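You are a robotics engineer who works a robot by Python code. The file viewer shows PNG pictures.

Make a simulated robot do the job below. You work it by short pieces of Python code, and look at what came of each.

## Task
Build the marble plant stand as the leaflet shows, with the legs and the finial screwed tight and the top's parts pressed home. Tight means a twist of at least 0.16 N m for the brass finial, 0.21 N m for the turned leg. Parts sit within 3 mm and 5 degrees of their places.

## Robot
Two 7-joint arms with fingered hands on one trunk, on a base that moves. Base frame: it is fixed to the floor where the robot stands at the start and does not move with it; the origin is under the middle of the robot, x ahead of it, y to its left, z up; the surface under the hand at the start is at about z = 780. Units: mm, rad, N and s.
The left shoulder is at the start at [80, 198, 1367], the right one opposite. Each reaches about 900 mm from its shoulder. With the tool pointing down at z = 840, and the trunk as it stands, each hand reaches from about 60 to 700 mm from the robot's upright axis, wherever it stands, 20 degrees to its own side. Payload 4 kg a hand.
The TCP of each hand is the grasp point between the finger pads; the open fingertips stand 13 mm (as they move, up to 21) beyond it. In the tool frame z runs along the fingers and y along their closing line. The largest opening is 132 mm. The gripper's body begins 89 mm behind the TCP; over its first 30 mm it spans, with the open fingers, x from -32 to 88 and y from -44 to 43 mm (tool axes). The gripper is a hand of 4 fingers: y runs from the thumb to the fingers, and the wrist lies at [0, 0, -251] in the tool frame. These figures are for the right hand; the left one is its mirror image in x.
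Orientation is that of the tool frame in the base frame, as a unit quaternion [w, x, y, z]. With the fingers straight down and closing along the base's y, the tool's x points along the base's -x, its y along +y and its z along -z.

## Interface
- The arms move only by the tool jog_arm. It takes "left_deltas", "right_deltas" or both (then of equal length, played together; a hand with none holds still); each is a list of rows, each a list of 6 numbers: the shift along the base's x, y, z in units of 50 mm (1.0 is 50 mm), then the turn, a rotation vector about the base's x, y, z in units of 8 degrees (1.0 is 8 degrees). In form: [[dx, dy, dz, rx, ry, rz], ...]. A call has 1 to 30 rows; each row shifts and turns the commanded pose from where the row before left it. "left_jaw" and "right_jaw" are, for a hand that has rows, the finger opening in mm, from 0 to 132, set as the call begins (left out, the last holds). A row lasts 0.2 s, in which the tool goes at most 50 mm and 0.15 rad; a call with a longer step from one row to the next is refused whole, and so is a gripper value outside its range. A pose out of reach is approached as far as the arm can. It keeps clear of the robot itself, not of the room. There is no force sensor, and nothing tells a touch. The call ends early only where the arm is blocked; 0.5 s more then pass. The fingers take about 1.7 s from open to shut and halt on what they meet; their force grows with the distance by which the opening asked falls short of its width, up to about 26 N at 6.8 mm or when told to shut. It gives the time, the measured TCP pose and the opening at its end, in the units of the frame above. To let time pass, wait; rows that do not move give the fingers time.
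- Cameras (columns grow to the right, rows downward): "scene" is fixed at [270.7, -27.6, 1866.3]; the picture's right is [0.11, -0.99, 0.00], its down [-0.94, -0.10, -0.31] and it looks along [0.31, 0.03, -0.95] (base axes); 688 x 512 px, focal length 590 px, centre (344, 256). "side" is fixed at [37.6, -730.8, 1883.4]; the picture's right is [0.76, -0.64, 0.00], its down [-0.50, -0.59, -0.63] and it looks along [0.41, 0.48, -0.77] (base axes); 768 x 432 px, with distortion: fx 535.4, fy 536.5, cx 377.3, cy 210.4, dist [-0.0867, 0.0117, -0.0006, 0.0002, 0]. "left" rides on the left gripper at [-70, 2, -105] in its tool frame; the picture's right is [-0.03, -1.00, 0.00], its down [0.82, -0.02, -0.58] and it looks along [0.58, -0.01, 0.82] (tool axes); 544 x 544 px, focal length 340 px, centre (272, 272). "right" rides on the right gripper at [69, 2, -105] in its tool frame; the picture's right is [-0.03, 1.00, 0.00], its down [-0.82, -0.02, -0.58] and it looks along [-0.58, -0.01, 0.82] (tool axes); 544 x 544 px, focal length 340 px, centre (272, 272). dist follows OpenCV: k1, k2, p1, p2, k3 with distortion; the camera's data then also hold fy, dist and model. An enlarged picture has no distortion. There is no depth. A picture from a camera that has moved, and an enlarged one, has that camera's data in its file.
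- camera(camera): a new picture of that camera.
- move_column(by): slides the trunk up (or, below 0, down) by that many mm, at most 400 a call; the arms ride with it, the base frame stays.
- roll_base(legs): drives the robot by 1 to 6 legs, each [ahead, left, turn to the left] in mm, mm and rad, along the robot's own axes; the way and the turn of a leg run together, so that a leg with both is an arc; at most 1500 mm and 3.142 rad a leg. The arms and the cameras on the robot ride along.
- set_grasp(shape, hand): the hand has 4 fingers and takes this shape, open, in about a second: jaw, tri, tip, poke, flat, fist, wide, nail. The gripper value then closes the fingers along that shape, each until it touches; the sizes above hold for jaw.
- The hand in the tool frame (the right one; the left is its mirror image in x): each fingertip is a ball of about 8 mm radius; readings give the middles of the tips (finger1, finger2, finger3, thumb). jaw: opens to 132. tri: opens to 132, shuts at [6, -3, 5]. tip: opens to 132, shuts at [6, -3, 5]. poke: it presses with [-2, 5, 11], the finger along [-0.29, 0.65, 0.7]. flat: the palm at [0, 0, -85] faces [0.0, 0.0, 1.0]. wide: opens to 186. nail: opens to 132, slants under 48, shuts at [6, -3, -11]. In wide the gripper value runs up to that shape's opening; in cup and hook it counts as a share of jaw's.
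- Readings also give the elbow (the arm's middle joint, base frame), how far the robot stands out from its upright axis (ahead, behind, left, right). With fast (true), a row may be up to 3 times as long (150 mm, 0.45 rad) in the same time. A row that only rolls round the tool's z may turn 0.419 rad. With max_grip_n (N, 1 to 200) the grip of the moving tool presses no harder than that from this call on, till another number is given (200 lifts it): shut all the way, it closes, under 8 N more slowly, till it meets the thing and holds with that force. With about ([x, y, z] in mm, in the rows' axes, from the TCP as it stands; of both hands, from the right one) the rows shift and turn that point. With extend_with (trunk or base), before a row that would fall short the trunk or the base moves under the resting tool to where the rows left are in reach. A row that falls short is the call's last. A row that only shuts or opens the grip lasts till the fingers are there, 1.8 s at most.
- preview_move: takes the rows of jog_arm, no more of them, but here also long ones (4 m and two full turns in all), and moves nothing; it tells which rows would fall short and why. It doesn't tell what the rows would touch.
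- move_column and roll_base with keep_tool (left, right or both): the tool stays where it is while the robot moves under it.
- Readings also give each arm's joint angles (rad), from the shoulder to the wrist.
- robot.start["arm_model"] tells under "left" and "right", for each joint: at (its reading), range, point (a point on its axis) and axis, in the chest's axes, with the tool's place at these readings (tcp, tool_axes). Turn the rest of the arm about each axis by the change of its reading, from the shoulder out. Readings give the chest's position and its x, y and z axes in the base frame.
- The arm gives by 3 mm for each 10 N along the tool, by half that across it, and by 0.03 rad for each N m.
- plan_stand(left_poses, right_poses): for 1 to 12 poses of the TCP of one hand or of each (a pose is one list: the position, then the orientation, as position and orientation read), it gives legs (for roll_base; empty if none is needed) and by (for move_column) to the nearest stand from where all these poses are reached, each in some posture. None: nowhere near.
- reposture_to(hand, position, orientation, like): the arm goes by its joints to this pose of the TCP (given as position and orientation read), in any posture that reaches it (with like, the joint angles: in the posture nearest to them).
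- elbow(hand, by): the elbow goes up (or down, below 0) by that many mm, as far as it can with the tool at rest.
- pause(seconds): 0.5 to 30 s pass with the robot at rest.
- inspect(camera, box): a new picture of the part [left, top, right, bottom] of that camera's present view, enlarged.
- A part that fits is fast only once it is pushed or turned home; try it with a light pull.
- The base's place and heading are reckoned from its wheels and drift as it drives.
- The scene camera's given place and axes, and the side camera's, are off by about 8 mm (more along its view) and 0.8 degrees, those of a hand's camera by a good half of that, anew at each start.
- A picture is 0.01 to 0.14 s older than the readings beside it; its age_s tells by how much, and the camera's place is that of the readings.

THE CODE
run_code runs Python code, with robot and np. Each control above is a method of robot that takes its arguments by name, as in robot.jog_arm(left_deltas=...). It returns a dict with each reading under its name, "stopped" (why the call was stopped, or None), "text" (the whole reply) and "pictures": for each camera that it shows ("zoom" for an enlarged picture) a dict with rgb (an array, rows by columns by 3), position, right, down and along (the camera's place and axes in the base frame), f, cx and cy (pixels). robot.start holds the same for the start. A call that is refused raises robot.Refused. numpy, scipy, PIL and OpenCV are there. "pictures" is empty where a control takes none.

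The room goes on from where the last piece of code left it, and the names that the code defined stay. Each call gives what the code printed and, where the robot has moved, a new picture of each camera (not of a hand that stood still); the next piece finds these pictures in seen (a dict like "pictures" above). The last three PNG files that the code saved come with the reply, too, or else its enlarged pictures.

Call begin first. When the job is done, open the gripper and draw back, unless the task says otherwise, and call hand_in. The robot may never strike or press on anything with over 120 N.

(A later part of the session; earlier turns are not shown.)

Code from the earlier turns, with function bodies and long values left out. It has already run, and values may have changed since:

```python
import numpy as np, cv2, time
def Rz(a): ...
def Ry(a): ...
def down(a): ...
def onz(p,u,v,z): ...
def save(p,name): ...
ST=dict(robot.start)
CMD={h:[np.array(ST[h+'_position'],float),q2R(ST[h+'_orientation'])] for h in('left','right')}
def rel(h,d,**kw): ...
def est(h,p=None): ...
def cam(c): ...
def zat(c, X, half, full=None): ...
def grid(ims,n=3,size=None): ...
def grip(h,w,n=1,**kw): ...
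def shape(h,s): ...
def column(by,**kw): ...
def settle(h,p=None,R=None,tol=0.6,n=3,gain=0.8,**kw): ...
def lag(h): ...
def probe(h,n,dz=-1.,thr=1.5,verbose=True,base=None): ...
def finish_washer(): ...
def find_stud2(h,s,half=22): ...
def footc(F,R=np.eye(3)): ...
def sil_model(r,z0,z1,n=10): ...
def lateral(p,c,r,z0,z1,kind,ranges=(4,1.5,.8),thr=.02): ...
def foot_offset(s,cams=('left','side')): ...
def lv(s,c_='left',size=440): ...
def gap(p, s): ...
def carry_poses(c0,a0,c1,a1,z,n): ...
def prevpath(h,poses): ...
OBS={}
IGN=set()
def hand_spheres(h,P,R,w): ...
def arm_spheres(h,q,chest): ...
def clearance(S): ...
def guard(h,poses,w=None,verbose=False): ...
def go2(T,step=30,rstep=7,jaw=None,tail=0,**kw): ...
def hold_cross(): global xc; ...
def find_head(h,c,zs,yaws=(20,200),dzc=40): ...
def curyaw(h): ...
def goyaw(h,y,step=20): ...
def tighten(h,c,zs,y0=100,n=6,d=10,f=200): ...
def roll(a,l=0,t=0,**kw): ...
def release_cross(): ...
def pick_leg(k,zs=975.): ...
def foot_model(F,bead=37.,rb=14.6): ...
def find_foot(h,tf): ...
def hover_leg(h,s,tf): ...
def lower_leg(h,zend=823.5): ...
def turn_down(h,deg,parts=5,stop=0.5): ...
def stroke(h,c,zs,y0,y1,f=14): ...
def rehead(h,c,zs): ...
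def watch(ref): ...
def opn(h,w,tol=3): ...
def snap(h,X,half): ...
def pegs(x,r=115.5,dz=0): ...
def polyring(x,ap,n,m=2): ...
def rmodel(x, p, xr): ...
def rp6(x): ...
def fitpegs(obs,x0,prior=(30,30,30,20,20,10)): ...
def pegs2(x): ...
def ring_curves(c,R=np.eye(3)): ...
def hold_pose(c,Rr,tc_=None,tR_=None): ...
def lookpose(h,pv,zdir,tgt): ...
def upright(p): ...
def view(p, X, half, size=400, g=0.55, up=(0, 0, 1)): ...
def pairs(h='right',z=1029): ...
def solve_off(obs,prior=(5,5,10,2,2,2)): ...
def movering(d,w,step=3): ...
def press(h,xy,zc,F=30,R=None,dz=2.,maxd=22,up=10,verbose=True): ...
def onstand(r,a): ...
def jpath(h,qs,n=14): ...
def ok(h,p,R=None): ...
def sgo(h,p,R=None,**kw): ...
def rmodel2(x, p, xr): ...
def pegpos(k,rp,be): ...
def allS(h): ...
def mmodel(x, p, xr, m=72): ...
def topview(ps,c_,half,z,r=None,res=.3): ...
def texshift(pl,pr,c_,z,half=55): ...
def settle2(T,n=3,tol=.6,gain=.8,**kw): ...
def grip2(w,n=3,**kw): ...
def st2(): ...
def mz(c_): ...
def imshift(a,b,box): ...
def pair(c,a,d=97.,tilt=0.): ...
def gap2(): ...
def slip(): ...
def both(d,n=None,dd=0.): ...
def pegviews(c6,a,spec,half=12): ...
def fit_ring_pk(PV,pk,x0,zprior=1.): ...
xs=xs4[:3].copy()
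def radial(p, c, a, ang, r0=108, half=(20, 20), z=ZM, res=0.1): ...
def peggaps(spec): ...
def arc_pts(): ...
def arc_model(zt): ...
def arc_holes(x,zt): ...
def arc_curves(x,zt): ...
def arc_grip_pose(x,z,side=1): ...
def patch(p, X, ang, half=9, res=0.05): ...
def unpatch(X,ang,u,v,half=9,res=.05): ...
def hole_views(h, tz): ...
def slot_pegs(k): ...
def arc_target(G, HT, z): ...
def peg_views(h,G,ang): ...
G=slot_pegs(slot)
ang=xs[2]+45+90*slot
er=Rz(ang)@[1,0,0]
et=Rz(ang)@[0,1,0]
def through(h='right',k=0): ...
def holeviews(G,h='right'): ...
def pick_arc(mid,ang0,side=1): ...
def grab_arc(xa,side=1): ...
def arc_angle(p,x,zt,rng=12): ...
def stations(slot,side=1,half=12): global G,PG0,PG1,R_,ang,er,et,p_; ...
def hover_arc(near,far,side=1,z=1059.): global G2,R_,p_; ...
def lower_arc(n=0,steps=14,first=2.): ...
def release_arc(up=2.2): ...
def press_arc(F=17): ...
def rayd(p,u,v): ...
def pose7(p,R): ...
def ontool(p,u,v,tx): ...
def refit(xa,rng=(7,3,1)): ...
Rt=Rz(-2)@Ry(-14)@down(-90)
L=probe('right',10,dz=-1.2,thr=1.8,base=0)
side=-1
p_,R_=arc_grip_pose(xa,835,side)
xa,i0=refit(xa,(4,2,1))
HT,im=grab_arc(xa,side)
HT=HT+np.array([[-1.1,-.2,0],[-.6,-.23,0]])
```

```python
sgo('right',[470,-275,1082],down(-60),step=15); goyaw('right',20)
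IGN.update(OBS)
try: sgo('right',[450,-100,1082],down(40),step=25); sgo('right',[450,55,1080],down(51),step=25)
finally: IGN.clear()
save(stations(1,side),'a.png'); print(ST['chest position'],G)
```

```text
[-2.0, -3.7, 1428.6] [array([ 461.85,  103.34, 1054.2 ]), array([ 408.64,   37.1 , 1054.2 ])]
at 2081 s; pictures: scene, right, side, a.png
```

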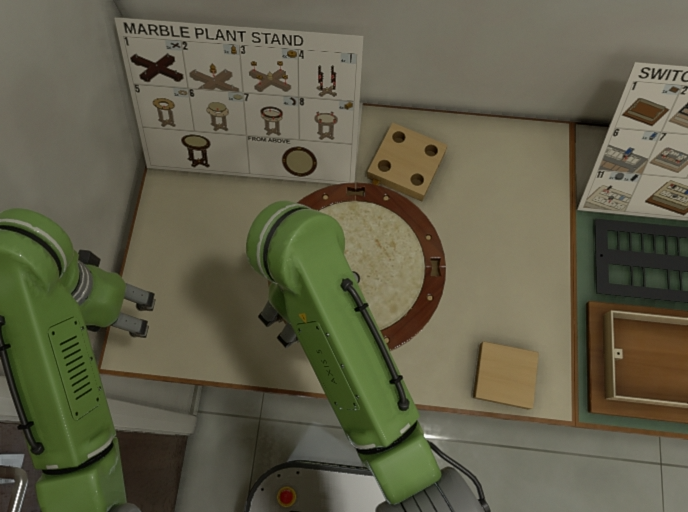

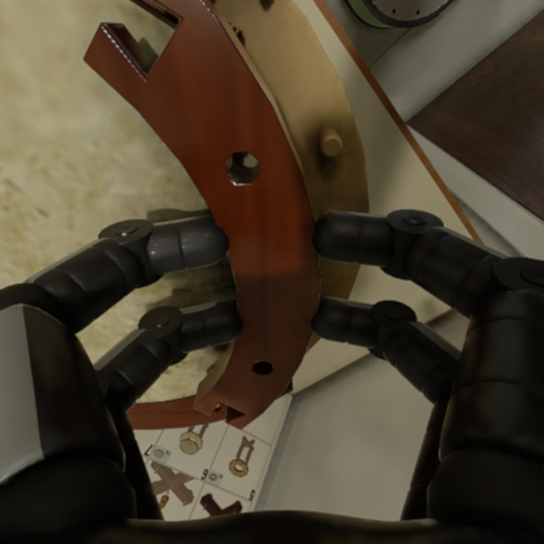

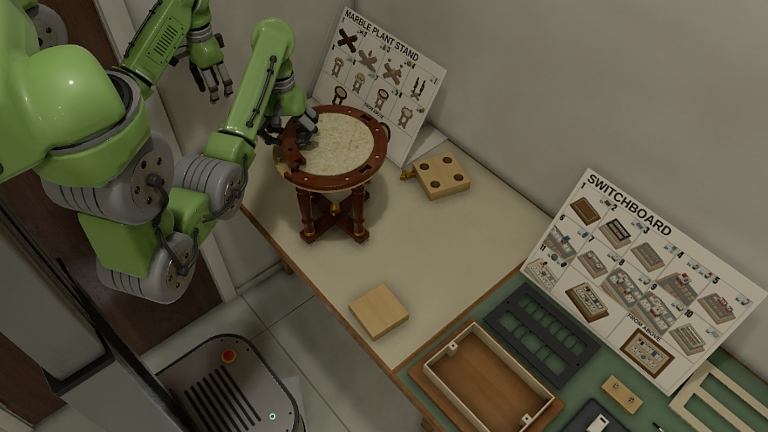

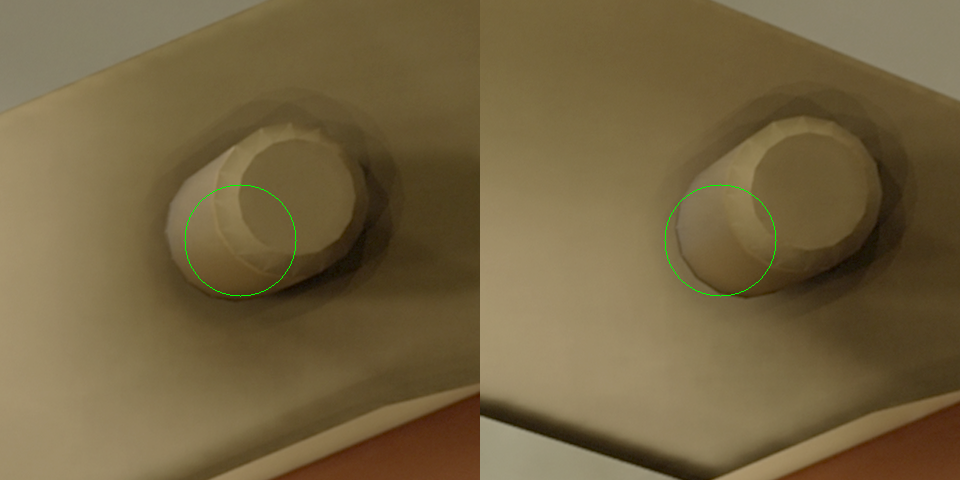

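```python
im=hover_arc((2.2,-2.85),(2.4,-3.2),side,z=1059.)
f_=cam('right'); 
def ends(full):
    o=[]
    for s_ in (1,-1):
        X=np.r_[xs[:2]+2.3*er[:2]-3*et[:2],1056]+Rz(ang+45*s_)@[113.3,0,0]
        o.append(view(zat('right',X,30,full),X,22,size=466,up=er)['rgb'])
    return o
save(grid([im]+ends(f_),3),'a.png')
```

```text
[-0.07 -0.03 -0.1  -0.04 -0.09 -0.06]
at 2084 s; pictures: scene, right, side, a.png
```

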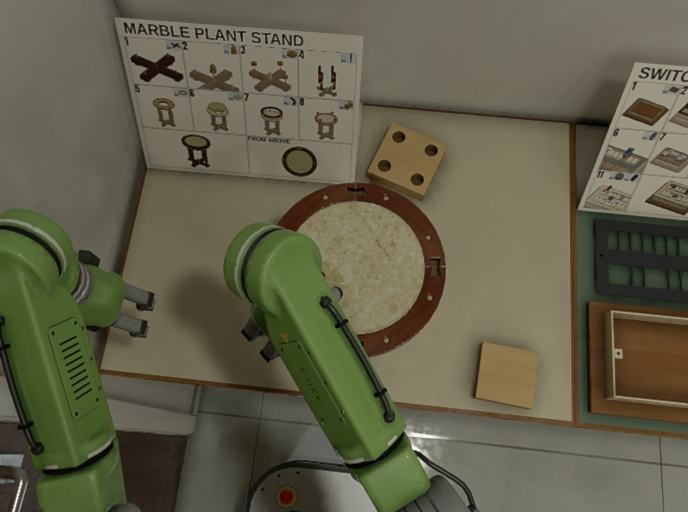

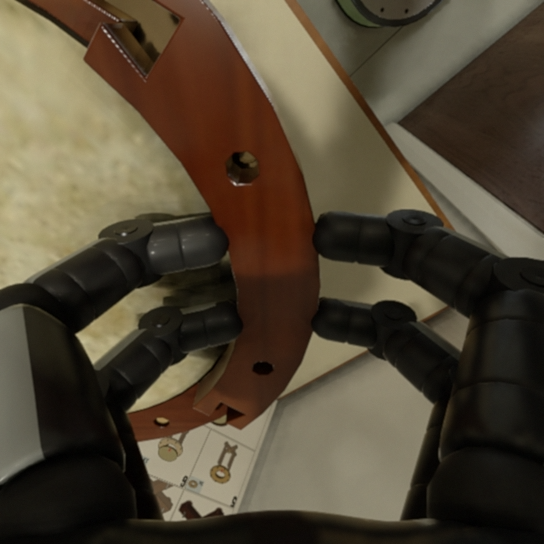

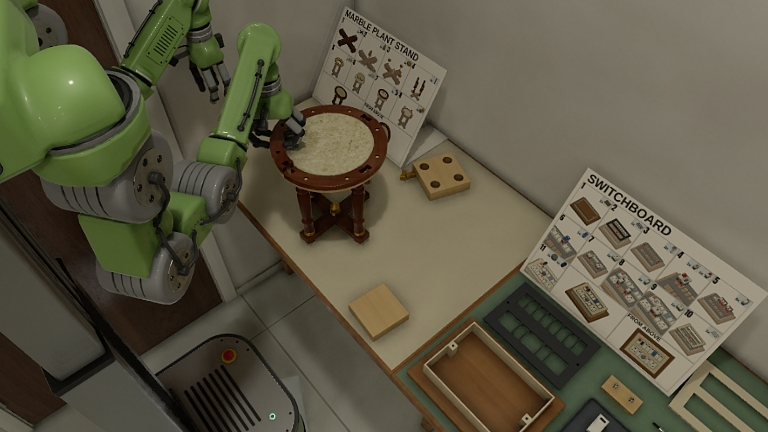

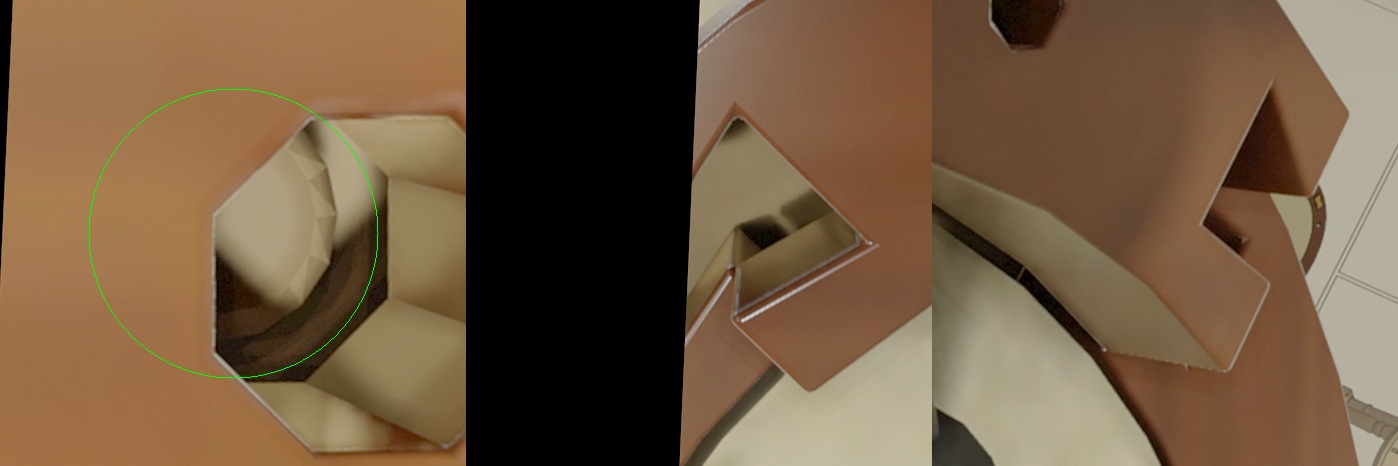

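```python
rel('right',0.6*er); lower_arc(1,first=1)
```

```text
[[1059.19    0.64   -0.4     1.19   -0.05   -0.1    -0.06]
 [1057.54    0.65    0.14    0.54   -0.12    0.01   -0.04]
 [1056.49    0.49    0.77    0.49   -0.02   -0.     -0.  ]
 [1055.41    0.96    0.38    0.41   -0.03   -0.02   -0.06]
 [1054.38    0.37   -0.22    0.38   -0.06    0.03   -0.06]
 [1053.47    0.84   -0.74    0.47   -0.06   -0.02   -0.05]
 [1053.46    0.81   -0.2     1.46   -0.07   -0.08   -0.08]
 [1053.47    1.04   -0.35    2.47   -0.01   -0.17   -0.07]
 [1053.1     0.73    0.75    3.1    -0.08   -0.24   -0.01]
 [1052.49    0.76    0.43    3.49   -0.14   -0.33   -0.01]]
at 2088 s; pictures: scene, right, side, a.png, b.png
```

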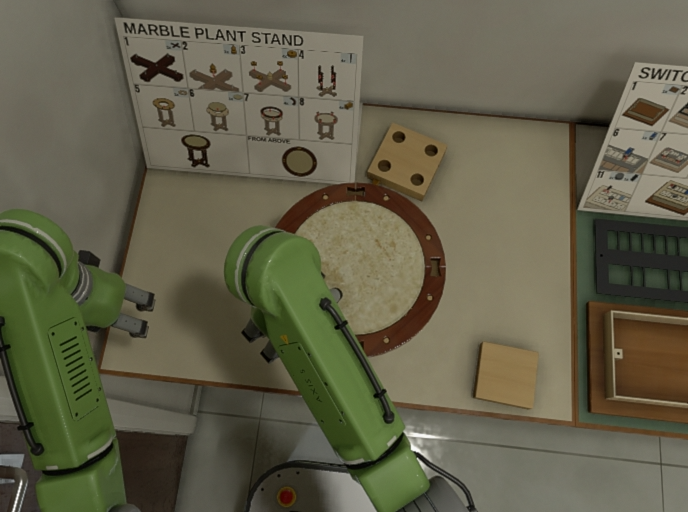

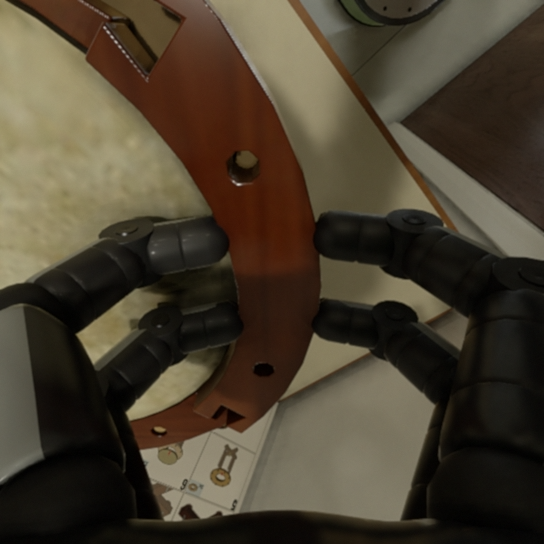

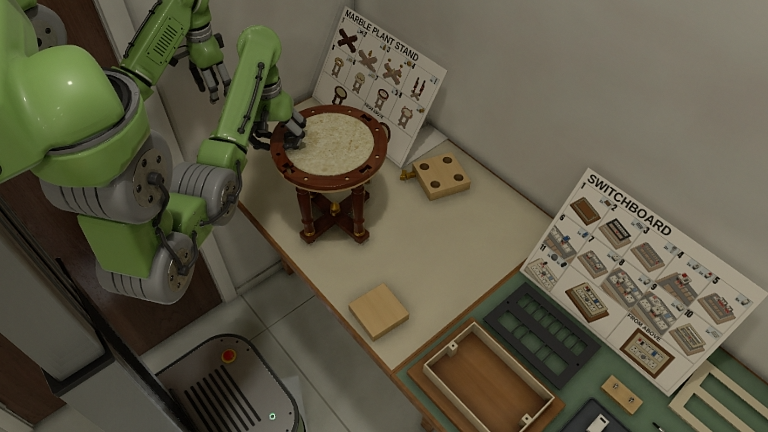

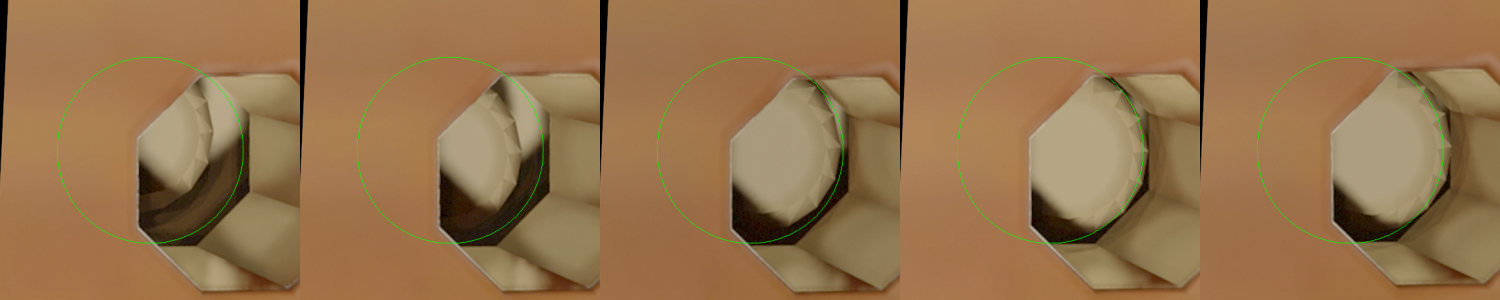

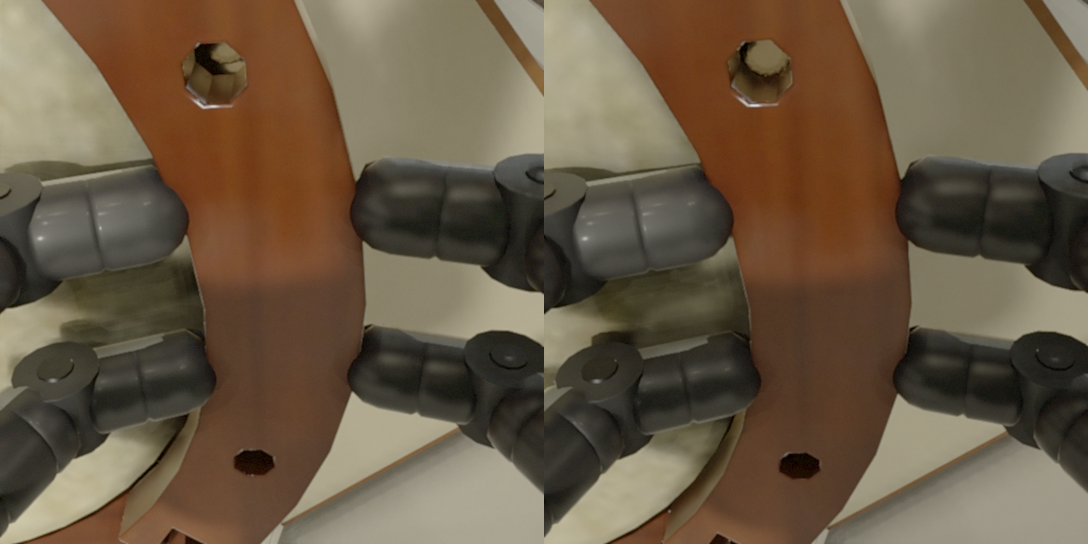

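```python
release_arc(3.0)
```

```text
[ 0.95  0.39  1.27 -0.13 -0.18 -0.03]
[ 29.2  28.4 -27.7 -28.9]
at 2092 s; pictures: scene, right, side, a.png
```

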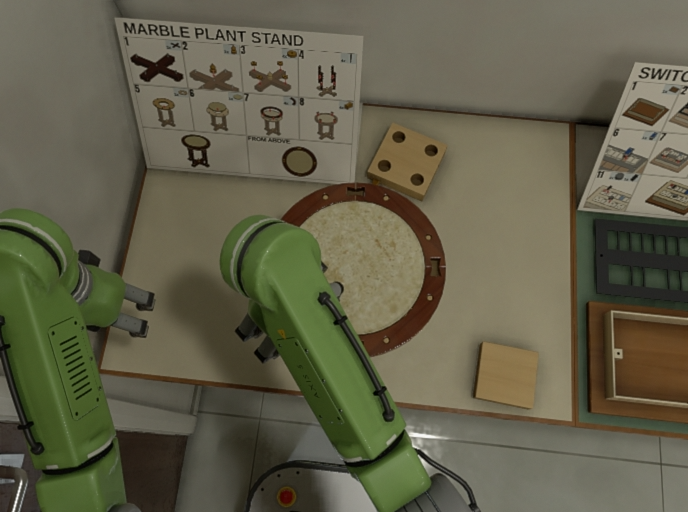

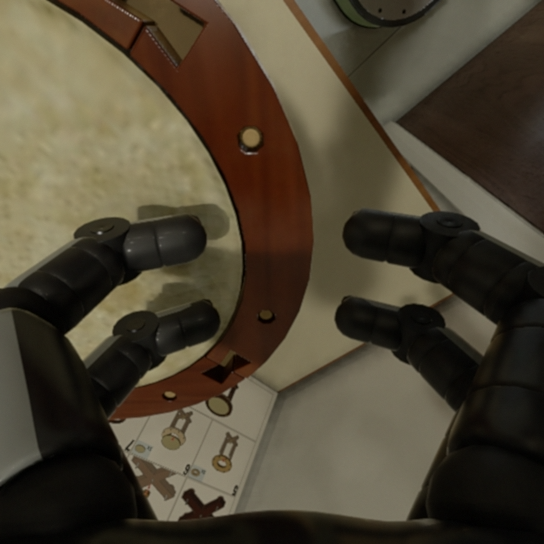

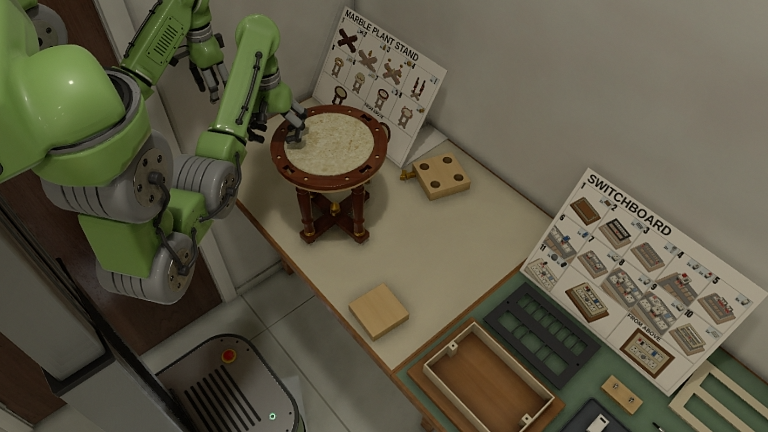

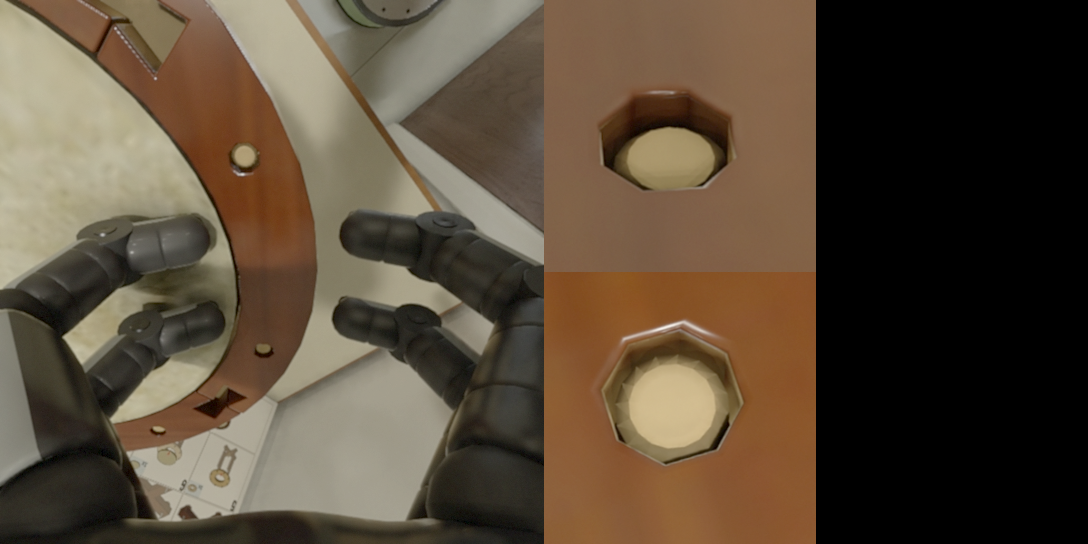

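```python
grip('left',110,n=1,max_grip_n=200)
sgo('left',[450,290,1060],down(135)); sgo('left',[470,255,1040],down(92)); settle('left',n=1)
def sideviews(h,angs,half=13,size=400,r=126):
    full=cam(h); o=[]
    for a_ in angs:
        X=np.r_[xs[:2]+[0,4],1048]+Rz(xs[2]+a_)@[r,0,0]; o.append(view(zat(h,X,half*1.5,full),X,half,size=size)['rgb'])
    return o
v0=sideviews('left',(70,90,115,135))
press_arc()
v1=sideviews('left',(70,90,115,135))
save(grid(v0+v1,4),'a.png')
```

```text
z [1057.5 1056.2 1054.9 1053.2 1053.4 1053.3 1053.  1052.8] 
lag [0.  0.2 0.4 0.2 1.9 3.3 4.5 5.8] end [ 0.4   0.18  5.77  0.27 -0.5  -0.11] tips [  4.8 -10.8   5.1 -11.2  -5.1 -11.3  -6.2 -12.2]
at 2110 s; pictures: scene, left, side, a.png
```

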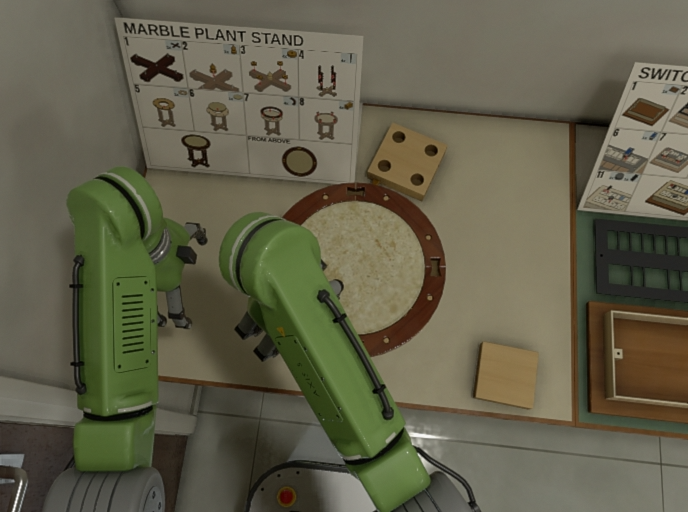

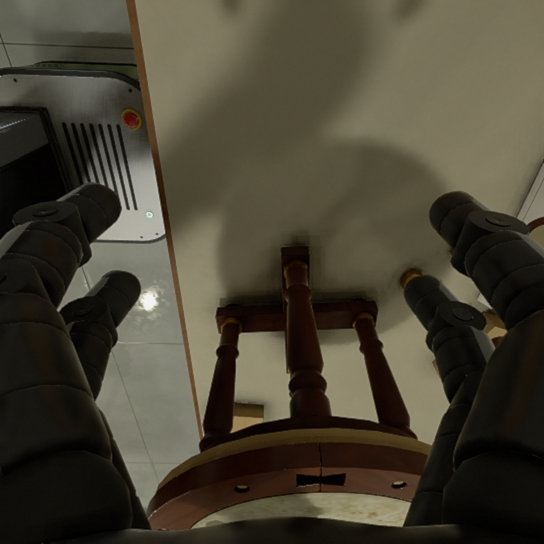

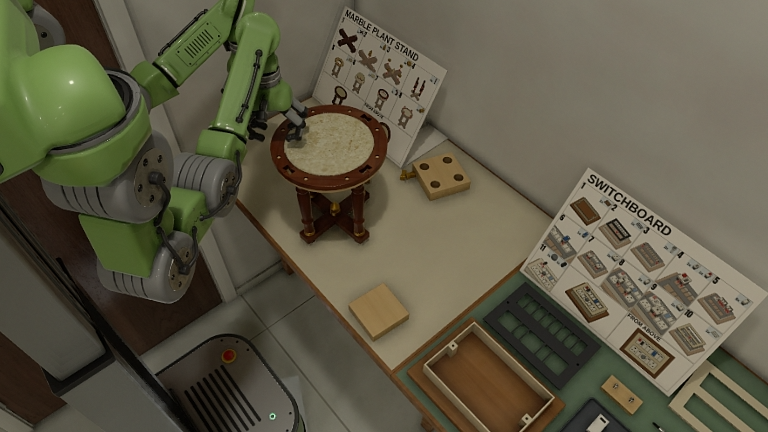

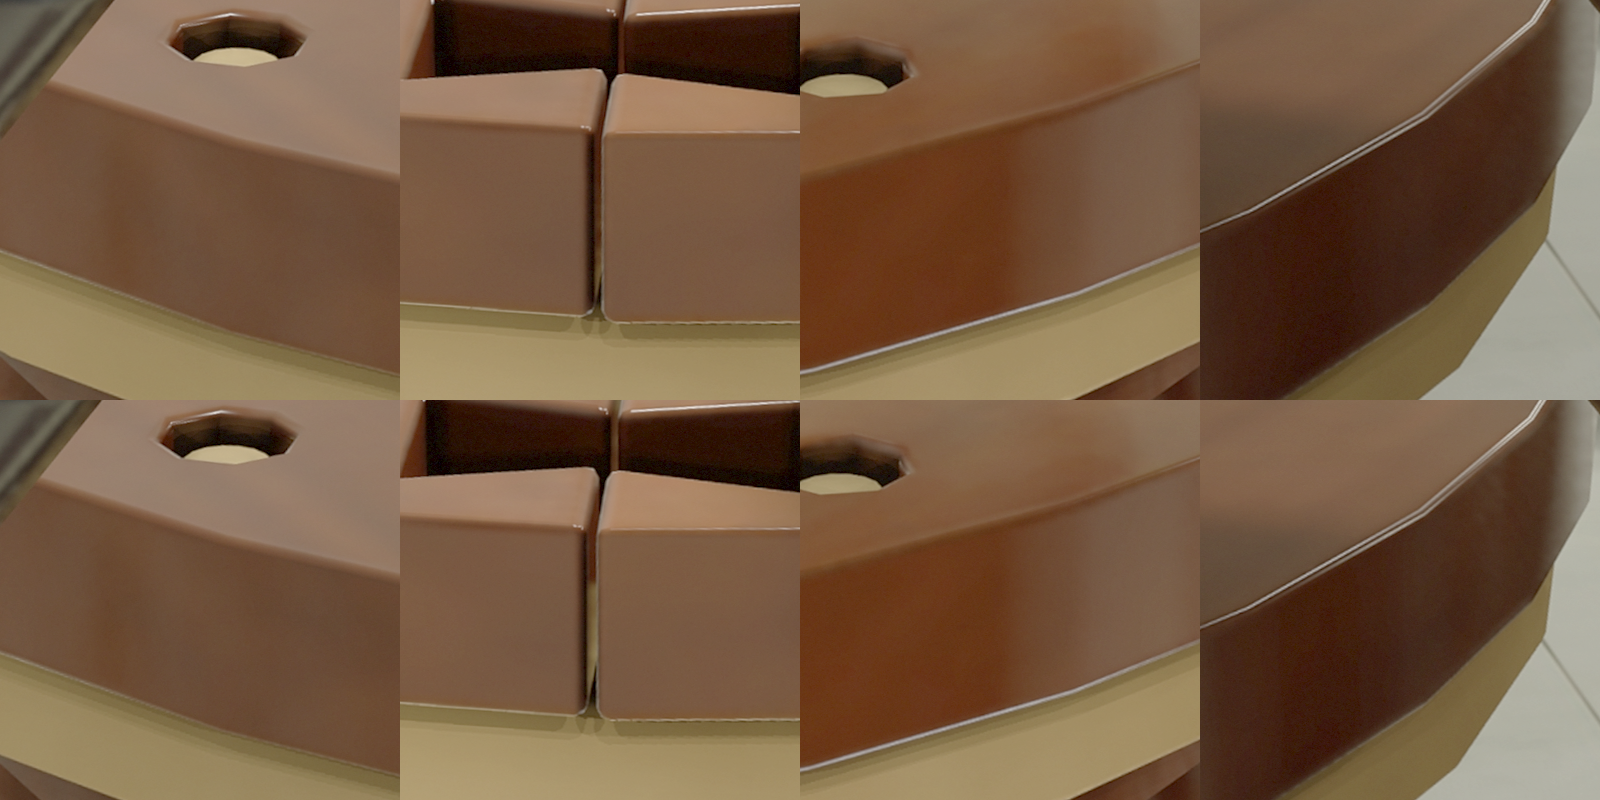

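```python
xs[:2]=xs[:2]+(2.3*er-3*et)[:2]; print(xs)
OBS['stand']=(xs[0],xs[1])+OBS['stand'][2:]; OBS['legs']=(xs[0],xs[1])+OBS['legs'][2:]
sgo('left',[480,260,1082],None); shape('left','nail'); grip2(0,n=5,max_grip_n=200)
def press2(al,yl,ar,yr,F=35,r=113.3,zc=1053.5,zh=1070):
    T={h:(np.r_[xs[:2],zh]+Rz(xs[2]+a_)@[r,0,0],down(xs[2]+y_)) for h,a_,y_ in (('left',al,yl),('right',ar,yr))}
    IGN.update(OBS)
    try:
        for h in ('right','left'):
            sgo(h,T[h][0],None,step=25); goyaw(h,xs[2]+(yl if h=='left' else yr))
        settle2({h:(np.r_[T[h][0][:2],zc+4],T[h][1]) for h in T},n=1,step=6)
        L=[]; l={h:np.zeros(6) for h in T}
        for i in range(16):
            lo=min(l[h][2] for h in T)
            go2({h:(CMD[h][0]-[0,0,(0 if (l[h][2]>F*.3 or l[h][2]>lo+2.2) else 1.8)],CMD[h][1]) for h in T})
            l={h:lag(h) for h in T}; L.append([v for h in T for v in (CMD[h][0][2]+l[h][2],l[h][2])])
            if min(l[h][2] for h in T)>F*.3 or max(np.hypot(*l[h][:2]) for h in T)>5: break
        print(np.round(np.array(L).T,1)); print(l)
        grip2(0,n=2)
        go2({h:(np.r_[T[h][0][:2],zc+1],T[h][1]) for h in T},step=3); go2(T,step=8)
    finally: IGN.clear()
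IGN.update(OBS); sgo('right',[470,-60,1075],down(0)); IGN.clear()
press2(23,113,247,-23)
```

```text
[517.3    8.15   6.22]
[[1056.1 1053.8 1053.7 1053.6 1053.5 1052.3 1052.4 1054.  1053.6 1053.6]
 [   0.4   -0.1    1.6    3.3    5.     5.6    7.5   10.9   10.5   12.3]
 [1055.6 1054.2 1053.7 1053.3 1052.9 1053.1 1053.1 1053.4 1053.3 1052.9]
 [  -0.1    0.3    1.6    3.     4.4    6.4    8.2   10.3   12.    11.6]]
{'left': array([-0.59,  0.83, 12.27, -0.38, -0.79,  0.06]), 'right': array([-0.28,  1.01, 11.64,  0.26, -0.93, -0.18])}
at 2135 s; pictures: scene, right, left, side
```

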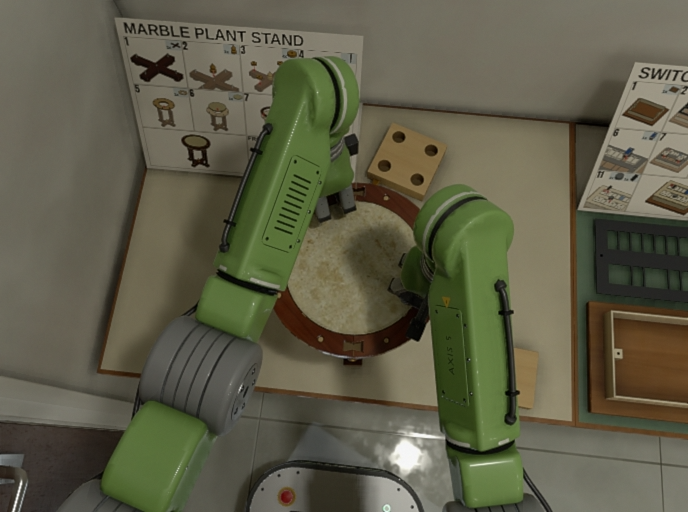

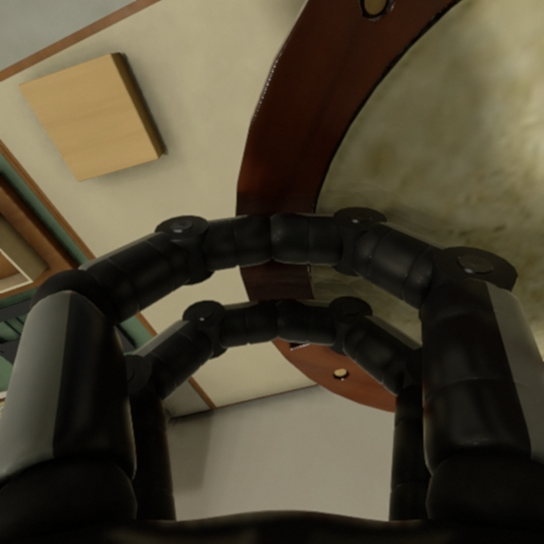

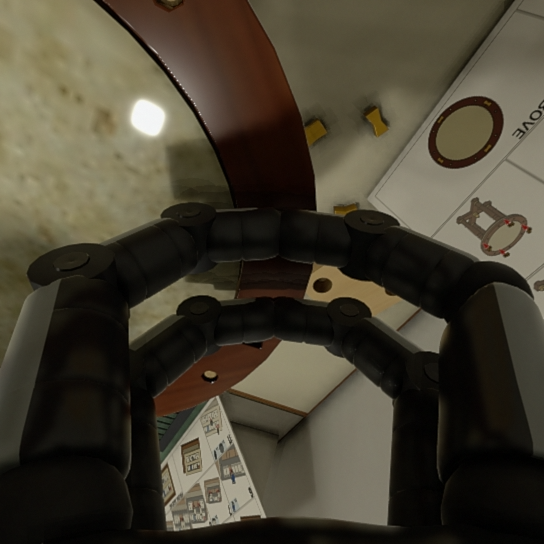

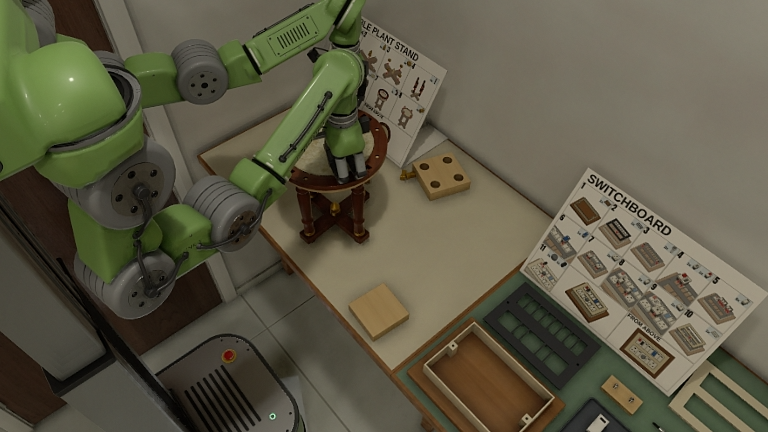

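```python
press2(67,157,203,113); press2(113,203,337,67); press2(157,67,293,23)
```

```text
[[1055.4 1054.2 1054.6 1054.  1053.7 1052.7 1052.8 1052.6 1052.4]
 [  -0.3    0.3    2.5    3.7    5.2    6.     7.9    9.5   11.1]
 [1055.8 1054.5 1054.2 1053.9 1053.7 1052.7 1052.5 1052.6 1052.5]
 [   0.1    0.6    2.1    3.6    5.2    6.     7.6    9.5   11.2]]
{'left': array([-0.93,  0.48, 11.13, -0.05, -0.97, -0.03]), 'right': array([-0.68,  0.71, 11.21,  0.37, -0.33,  0.04])}
[[1055.4 1054.1 1053.4 1053.2 1053.8 1053.2 1053.  1053.7]
 [  -0.3    0.2    1.3    2.9    5.3    6.5    8.1   10.6]
 [1056.1 1055.  1054.  1053.4 1053.7 1053.1 1053.5 1053.8]
 [   0.4    1.1    1.9    3.1    5.2    6.4    8.6   10.7]]
{'left': array([-0.41, -0.86, 10.63,  0.13, -0.76,  0.04]), 'right': array([-0.32,  0.68, 10.72,  0.27, -0.47, -0.02])}
[[1055.5 1054.  1053.8 1053.6 1053.1 1053.4 1053.  1053.4 1052.5]
 [  -0.2    0.1    1.7    3.3    4.6    6.7    8.1   10.3   11.2]
 [1056.  1053.4 1053.9 1053.7 1053.2 1053.3 1053.1 1053.2 1052.5]
 [   0.3   -0.5    1.8    3.4    4.7    6.6    8.2   10.1   11.2]]
{'left': array([-0.5 ,  0.74, 11.15, -0.68, -0.68,  0.19]), 'right': array([-0.49,  0.45, 11.17,  0.2 , -0.81, -0.14])}
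at 2180 s; pictures: scene, right, left, side
```

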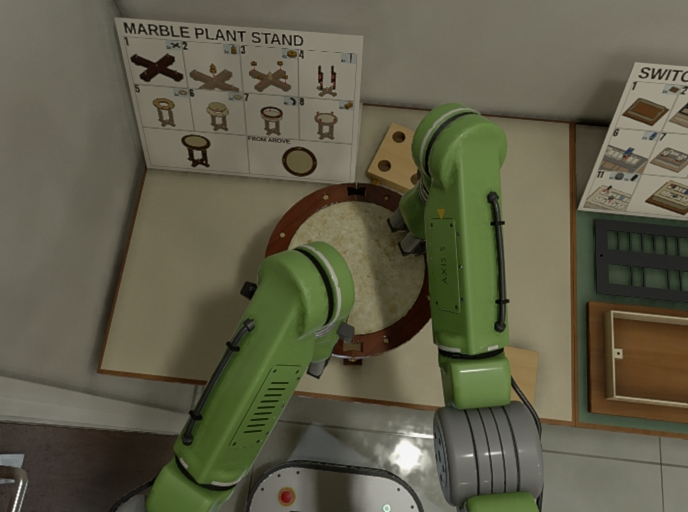

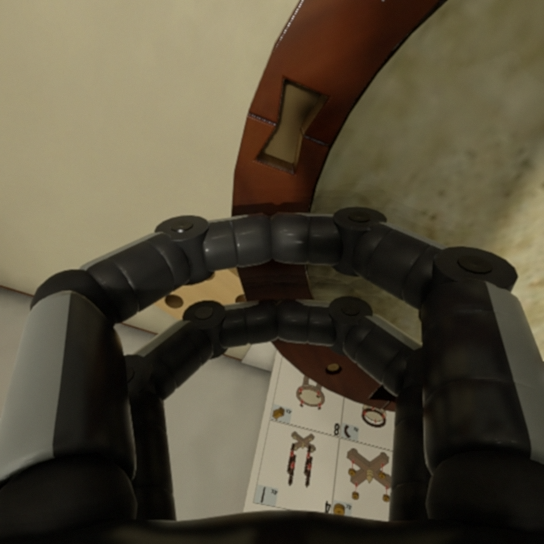

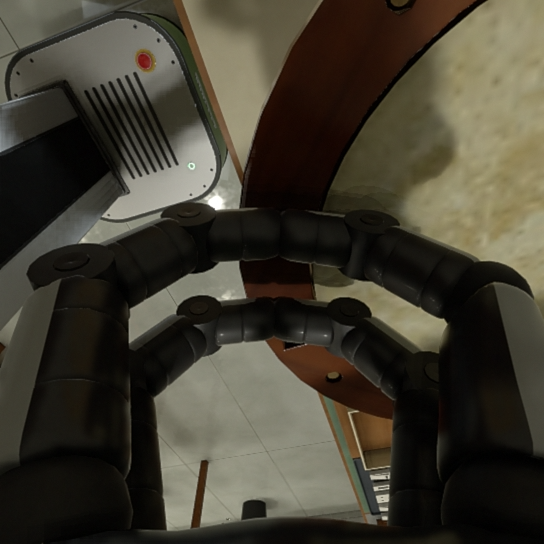

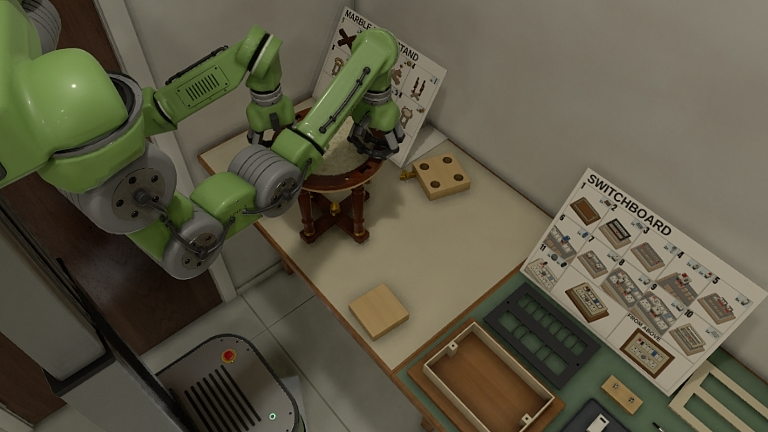

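```python
IGN.update(OBS)
try: sgo('left',[430,250,1078],None); sgo('right',[560,-240,1075],None)
finally: IGN.clear()
grip2(110,n=2,max_grip_n=200)
goyaw('left',125); goyaw('right',62)
roll(70,0)
sgo('left',[630,250,1040],None); sgo('right',[650,-230,1040],None)
for h,p_ in (('left',[650,235,900]),('right',[660,-200,900])):
    sgo(h,p_,None,step=20); settle(h,n=1); print(h,clearance(allS(h)),ST[h+'_elbow'])
KX=[np.array(k,float) for k in ([668,45,787],[710,92,787],[735,-5,787])]
PV={h:[zat(h,X,40) for X in KX] for h in ('left','right')}
save(grid([view(p,X,32,size=520)['rgb'] for h in PV for p,X in zip(PV[h],KX)],3),'a.png')
```

```text
base [61.8, -4.2, 0.03] []
left (69.7, 'legs', 13) [342.9, 213.0, 1187.4]
right (61.2, 'legs', 5) [351.7, -197.6, 1193.0]
at 2199 s; pictures: scene, right, left, side, a.png
```

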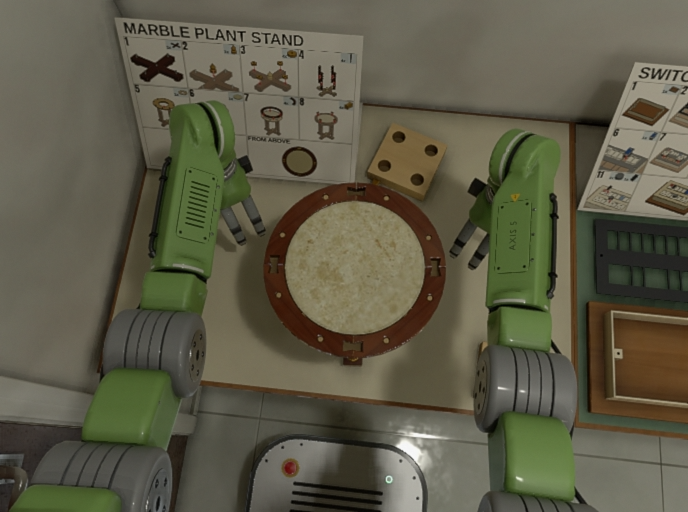

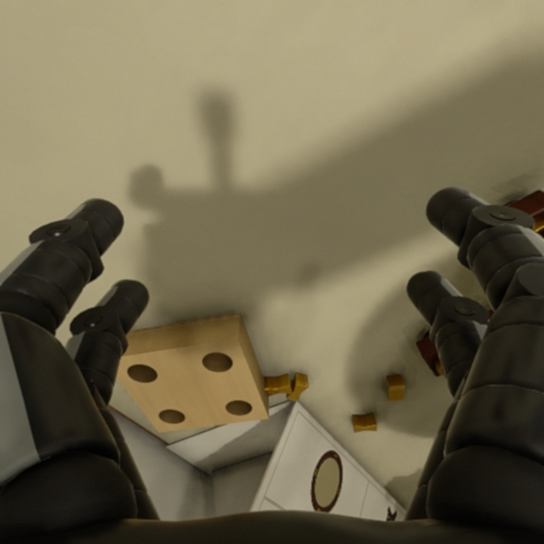

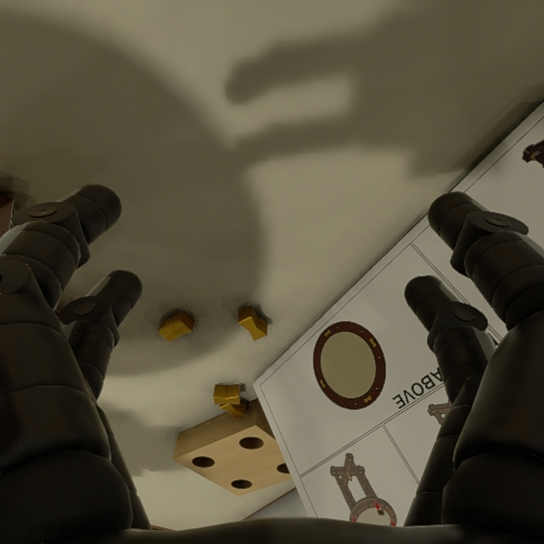

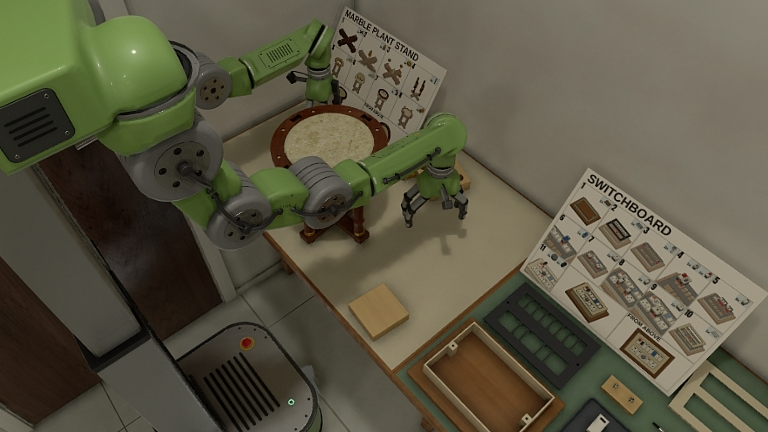

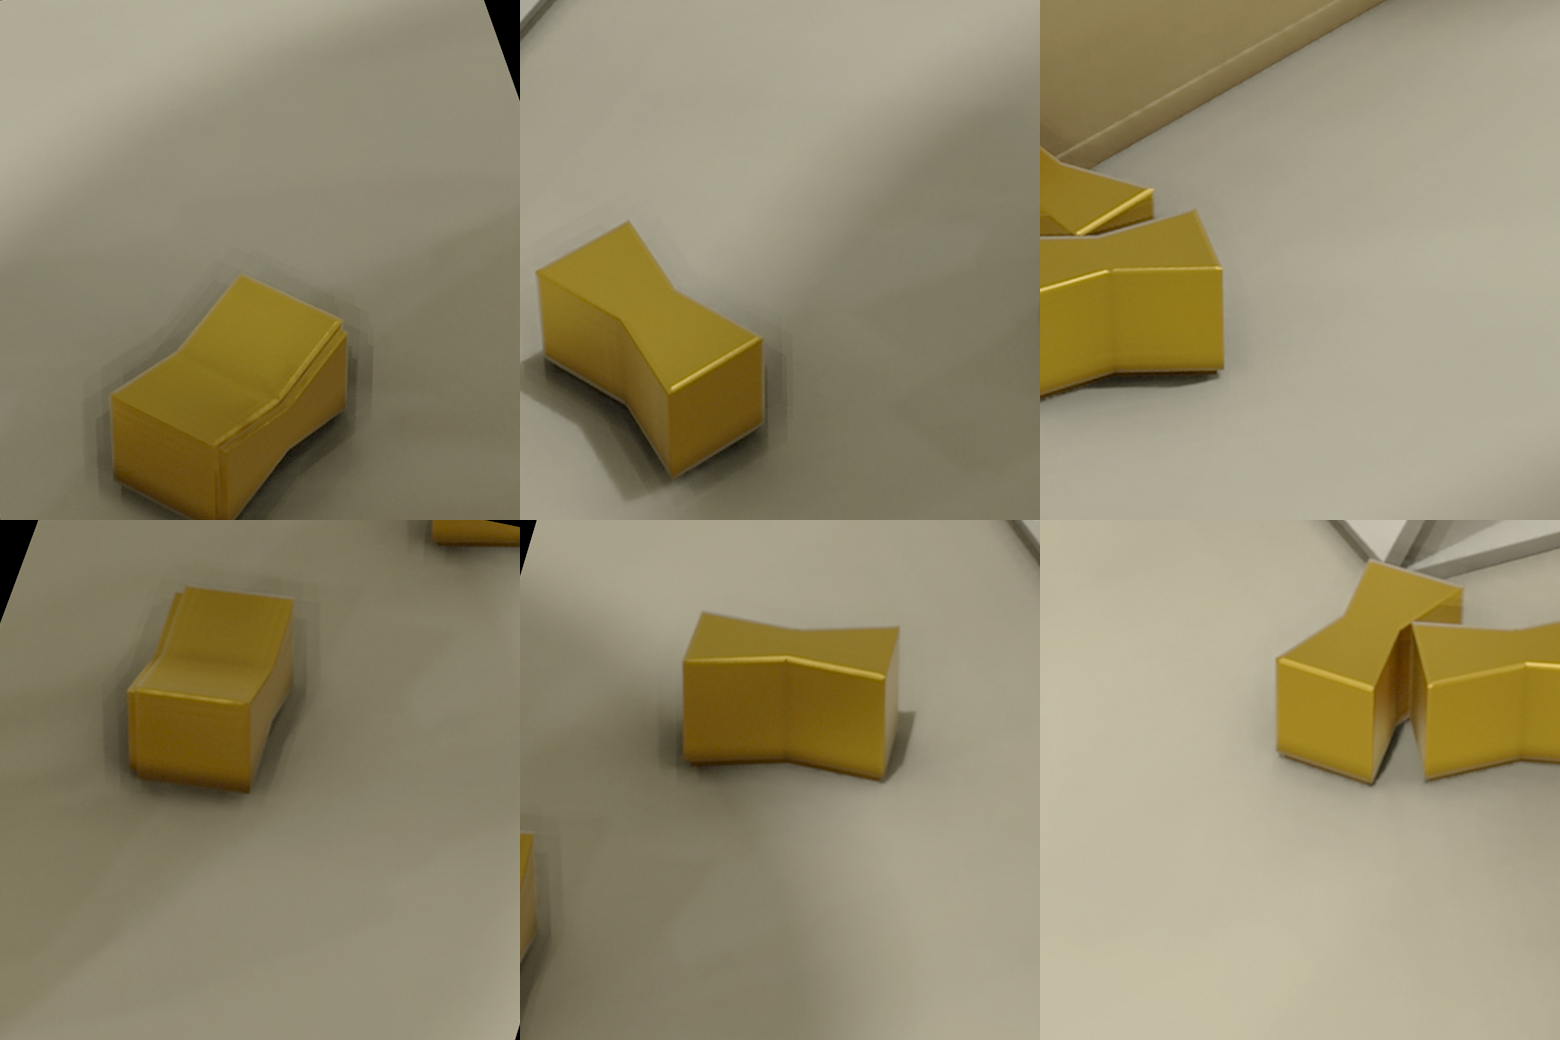

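```python
VV={h:[view(p,X,32,size=520) for p,X in zip(PV[h],KX)] for h in PV}
def T2(a,b):
    A=np.zeros((3,3)); B=np.zeros(3)
    for p,(u,v) in (a,b):
        d_=rayd(p,u,v); M=np.eye(3)-np.outer(d_,d_); A+=M; B+=M@np.array(p['position'])
    X=np.linalg.solve(A,B); p,(u,v)=a; d_=rayd(p,u,v); e=X-p['position']; return X,np.linalg.norm(e-d_*(e@d_))
L2={'a':(537-520,271),'b':(629-520,220),'wb':(673-520,289),'c':(762-520,338),'d':(670-520,392),'wa':(623-520,319)}
for k,uv in L2.items(): print(k,onz(VV['left'][1],*uv,792.7))
R2={'p':(683-520,660-520),'q':(703-520,611-520),'w1':(805-520,630-520),'r':(900-520,627-520),'s':(885-520,679-520),'w2':(787-520,657-520)}
for k,uv in R2.items(): print(k,onz(VV['right'][1],*uv,792.7))
KX=[np.array(k,float) for k in ([672,72,787],[725,112,787],[752,18,787])]
PV={h:[zat(h,X,45) for X in KX] for h in ('left','right')}
VV={h:[view(p,X,32,size=520) for p,X in zip(PV[h],KX)] for h in PV}
save(grid([v['rgb'] for h in VV for v in VV[h]],3),'a.png')
```

```text
a [732.02 112.37 792.7 ]
b [726.8   99.58 792.7 ]
wb [716.17 107.46 792.7 ]
c [703.05 109.66 792.7 ]
d [708.28 122.06 792.7 ]
wa [718.89 114.52 792.7 ]
p [702.68 114.64 792.7 ]
q [707.99 127.08 792.7 ]
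w1 [719.71 118.91 792.7 ]
r [731.88 116.86 792.7 ]
s [726.42 103.88 792.7 ]
w2 [715.75 112.36 792.7 ]
at 2199 s; pictures: a.png
```

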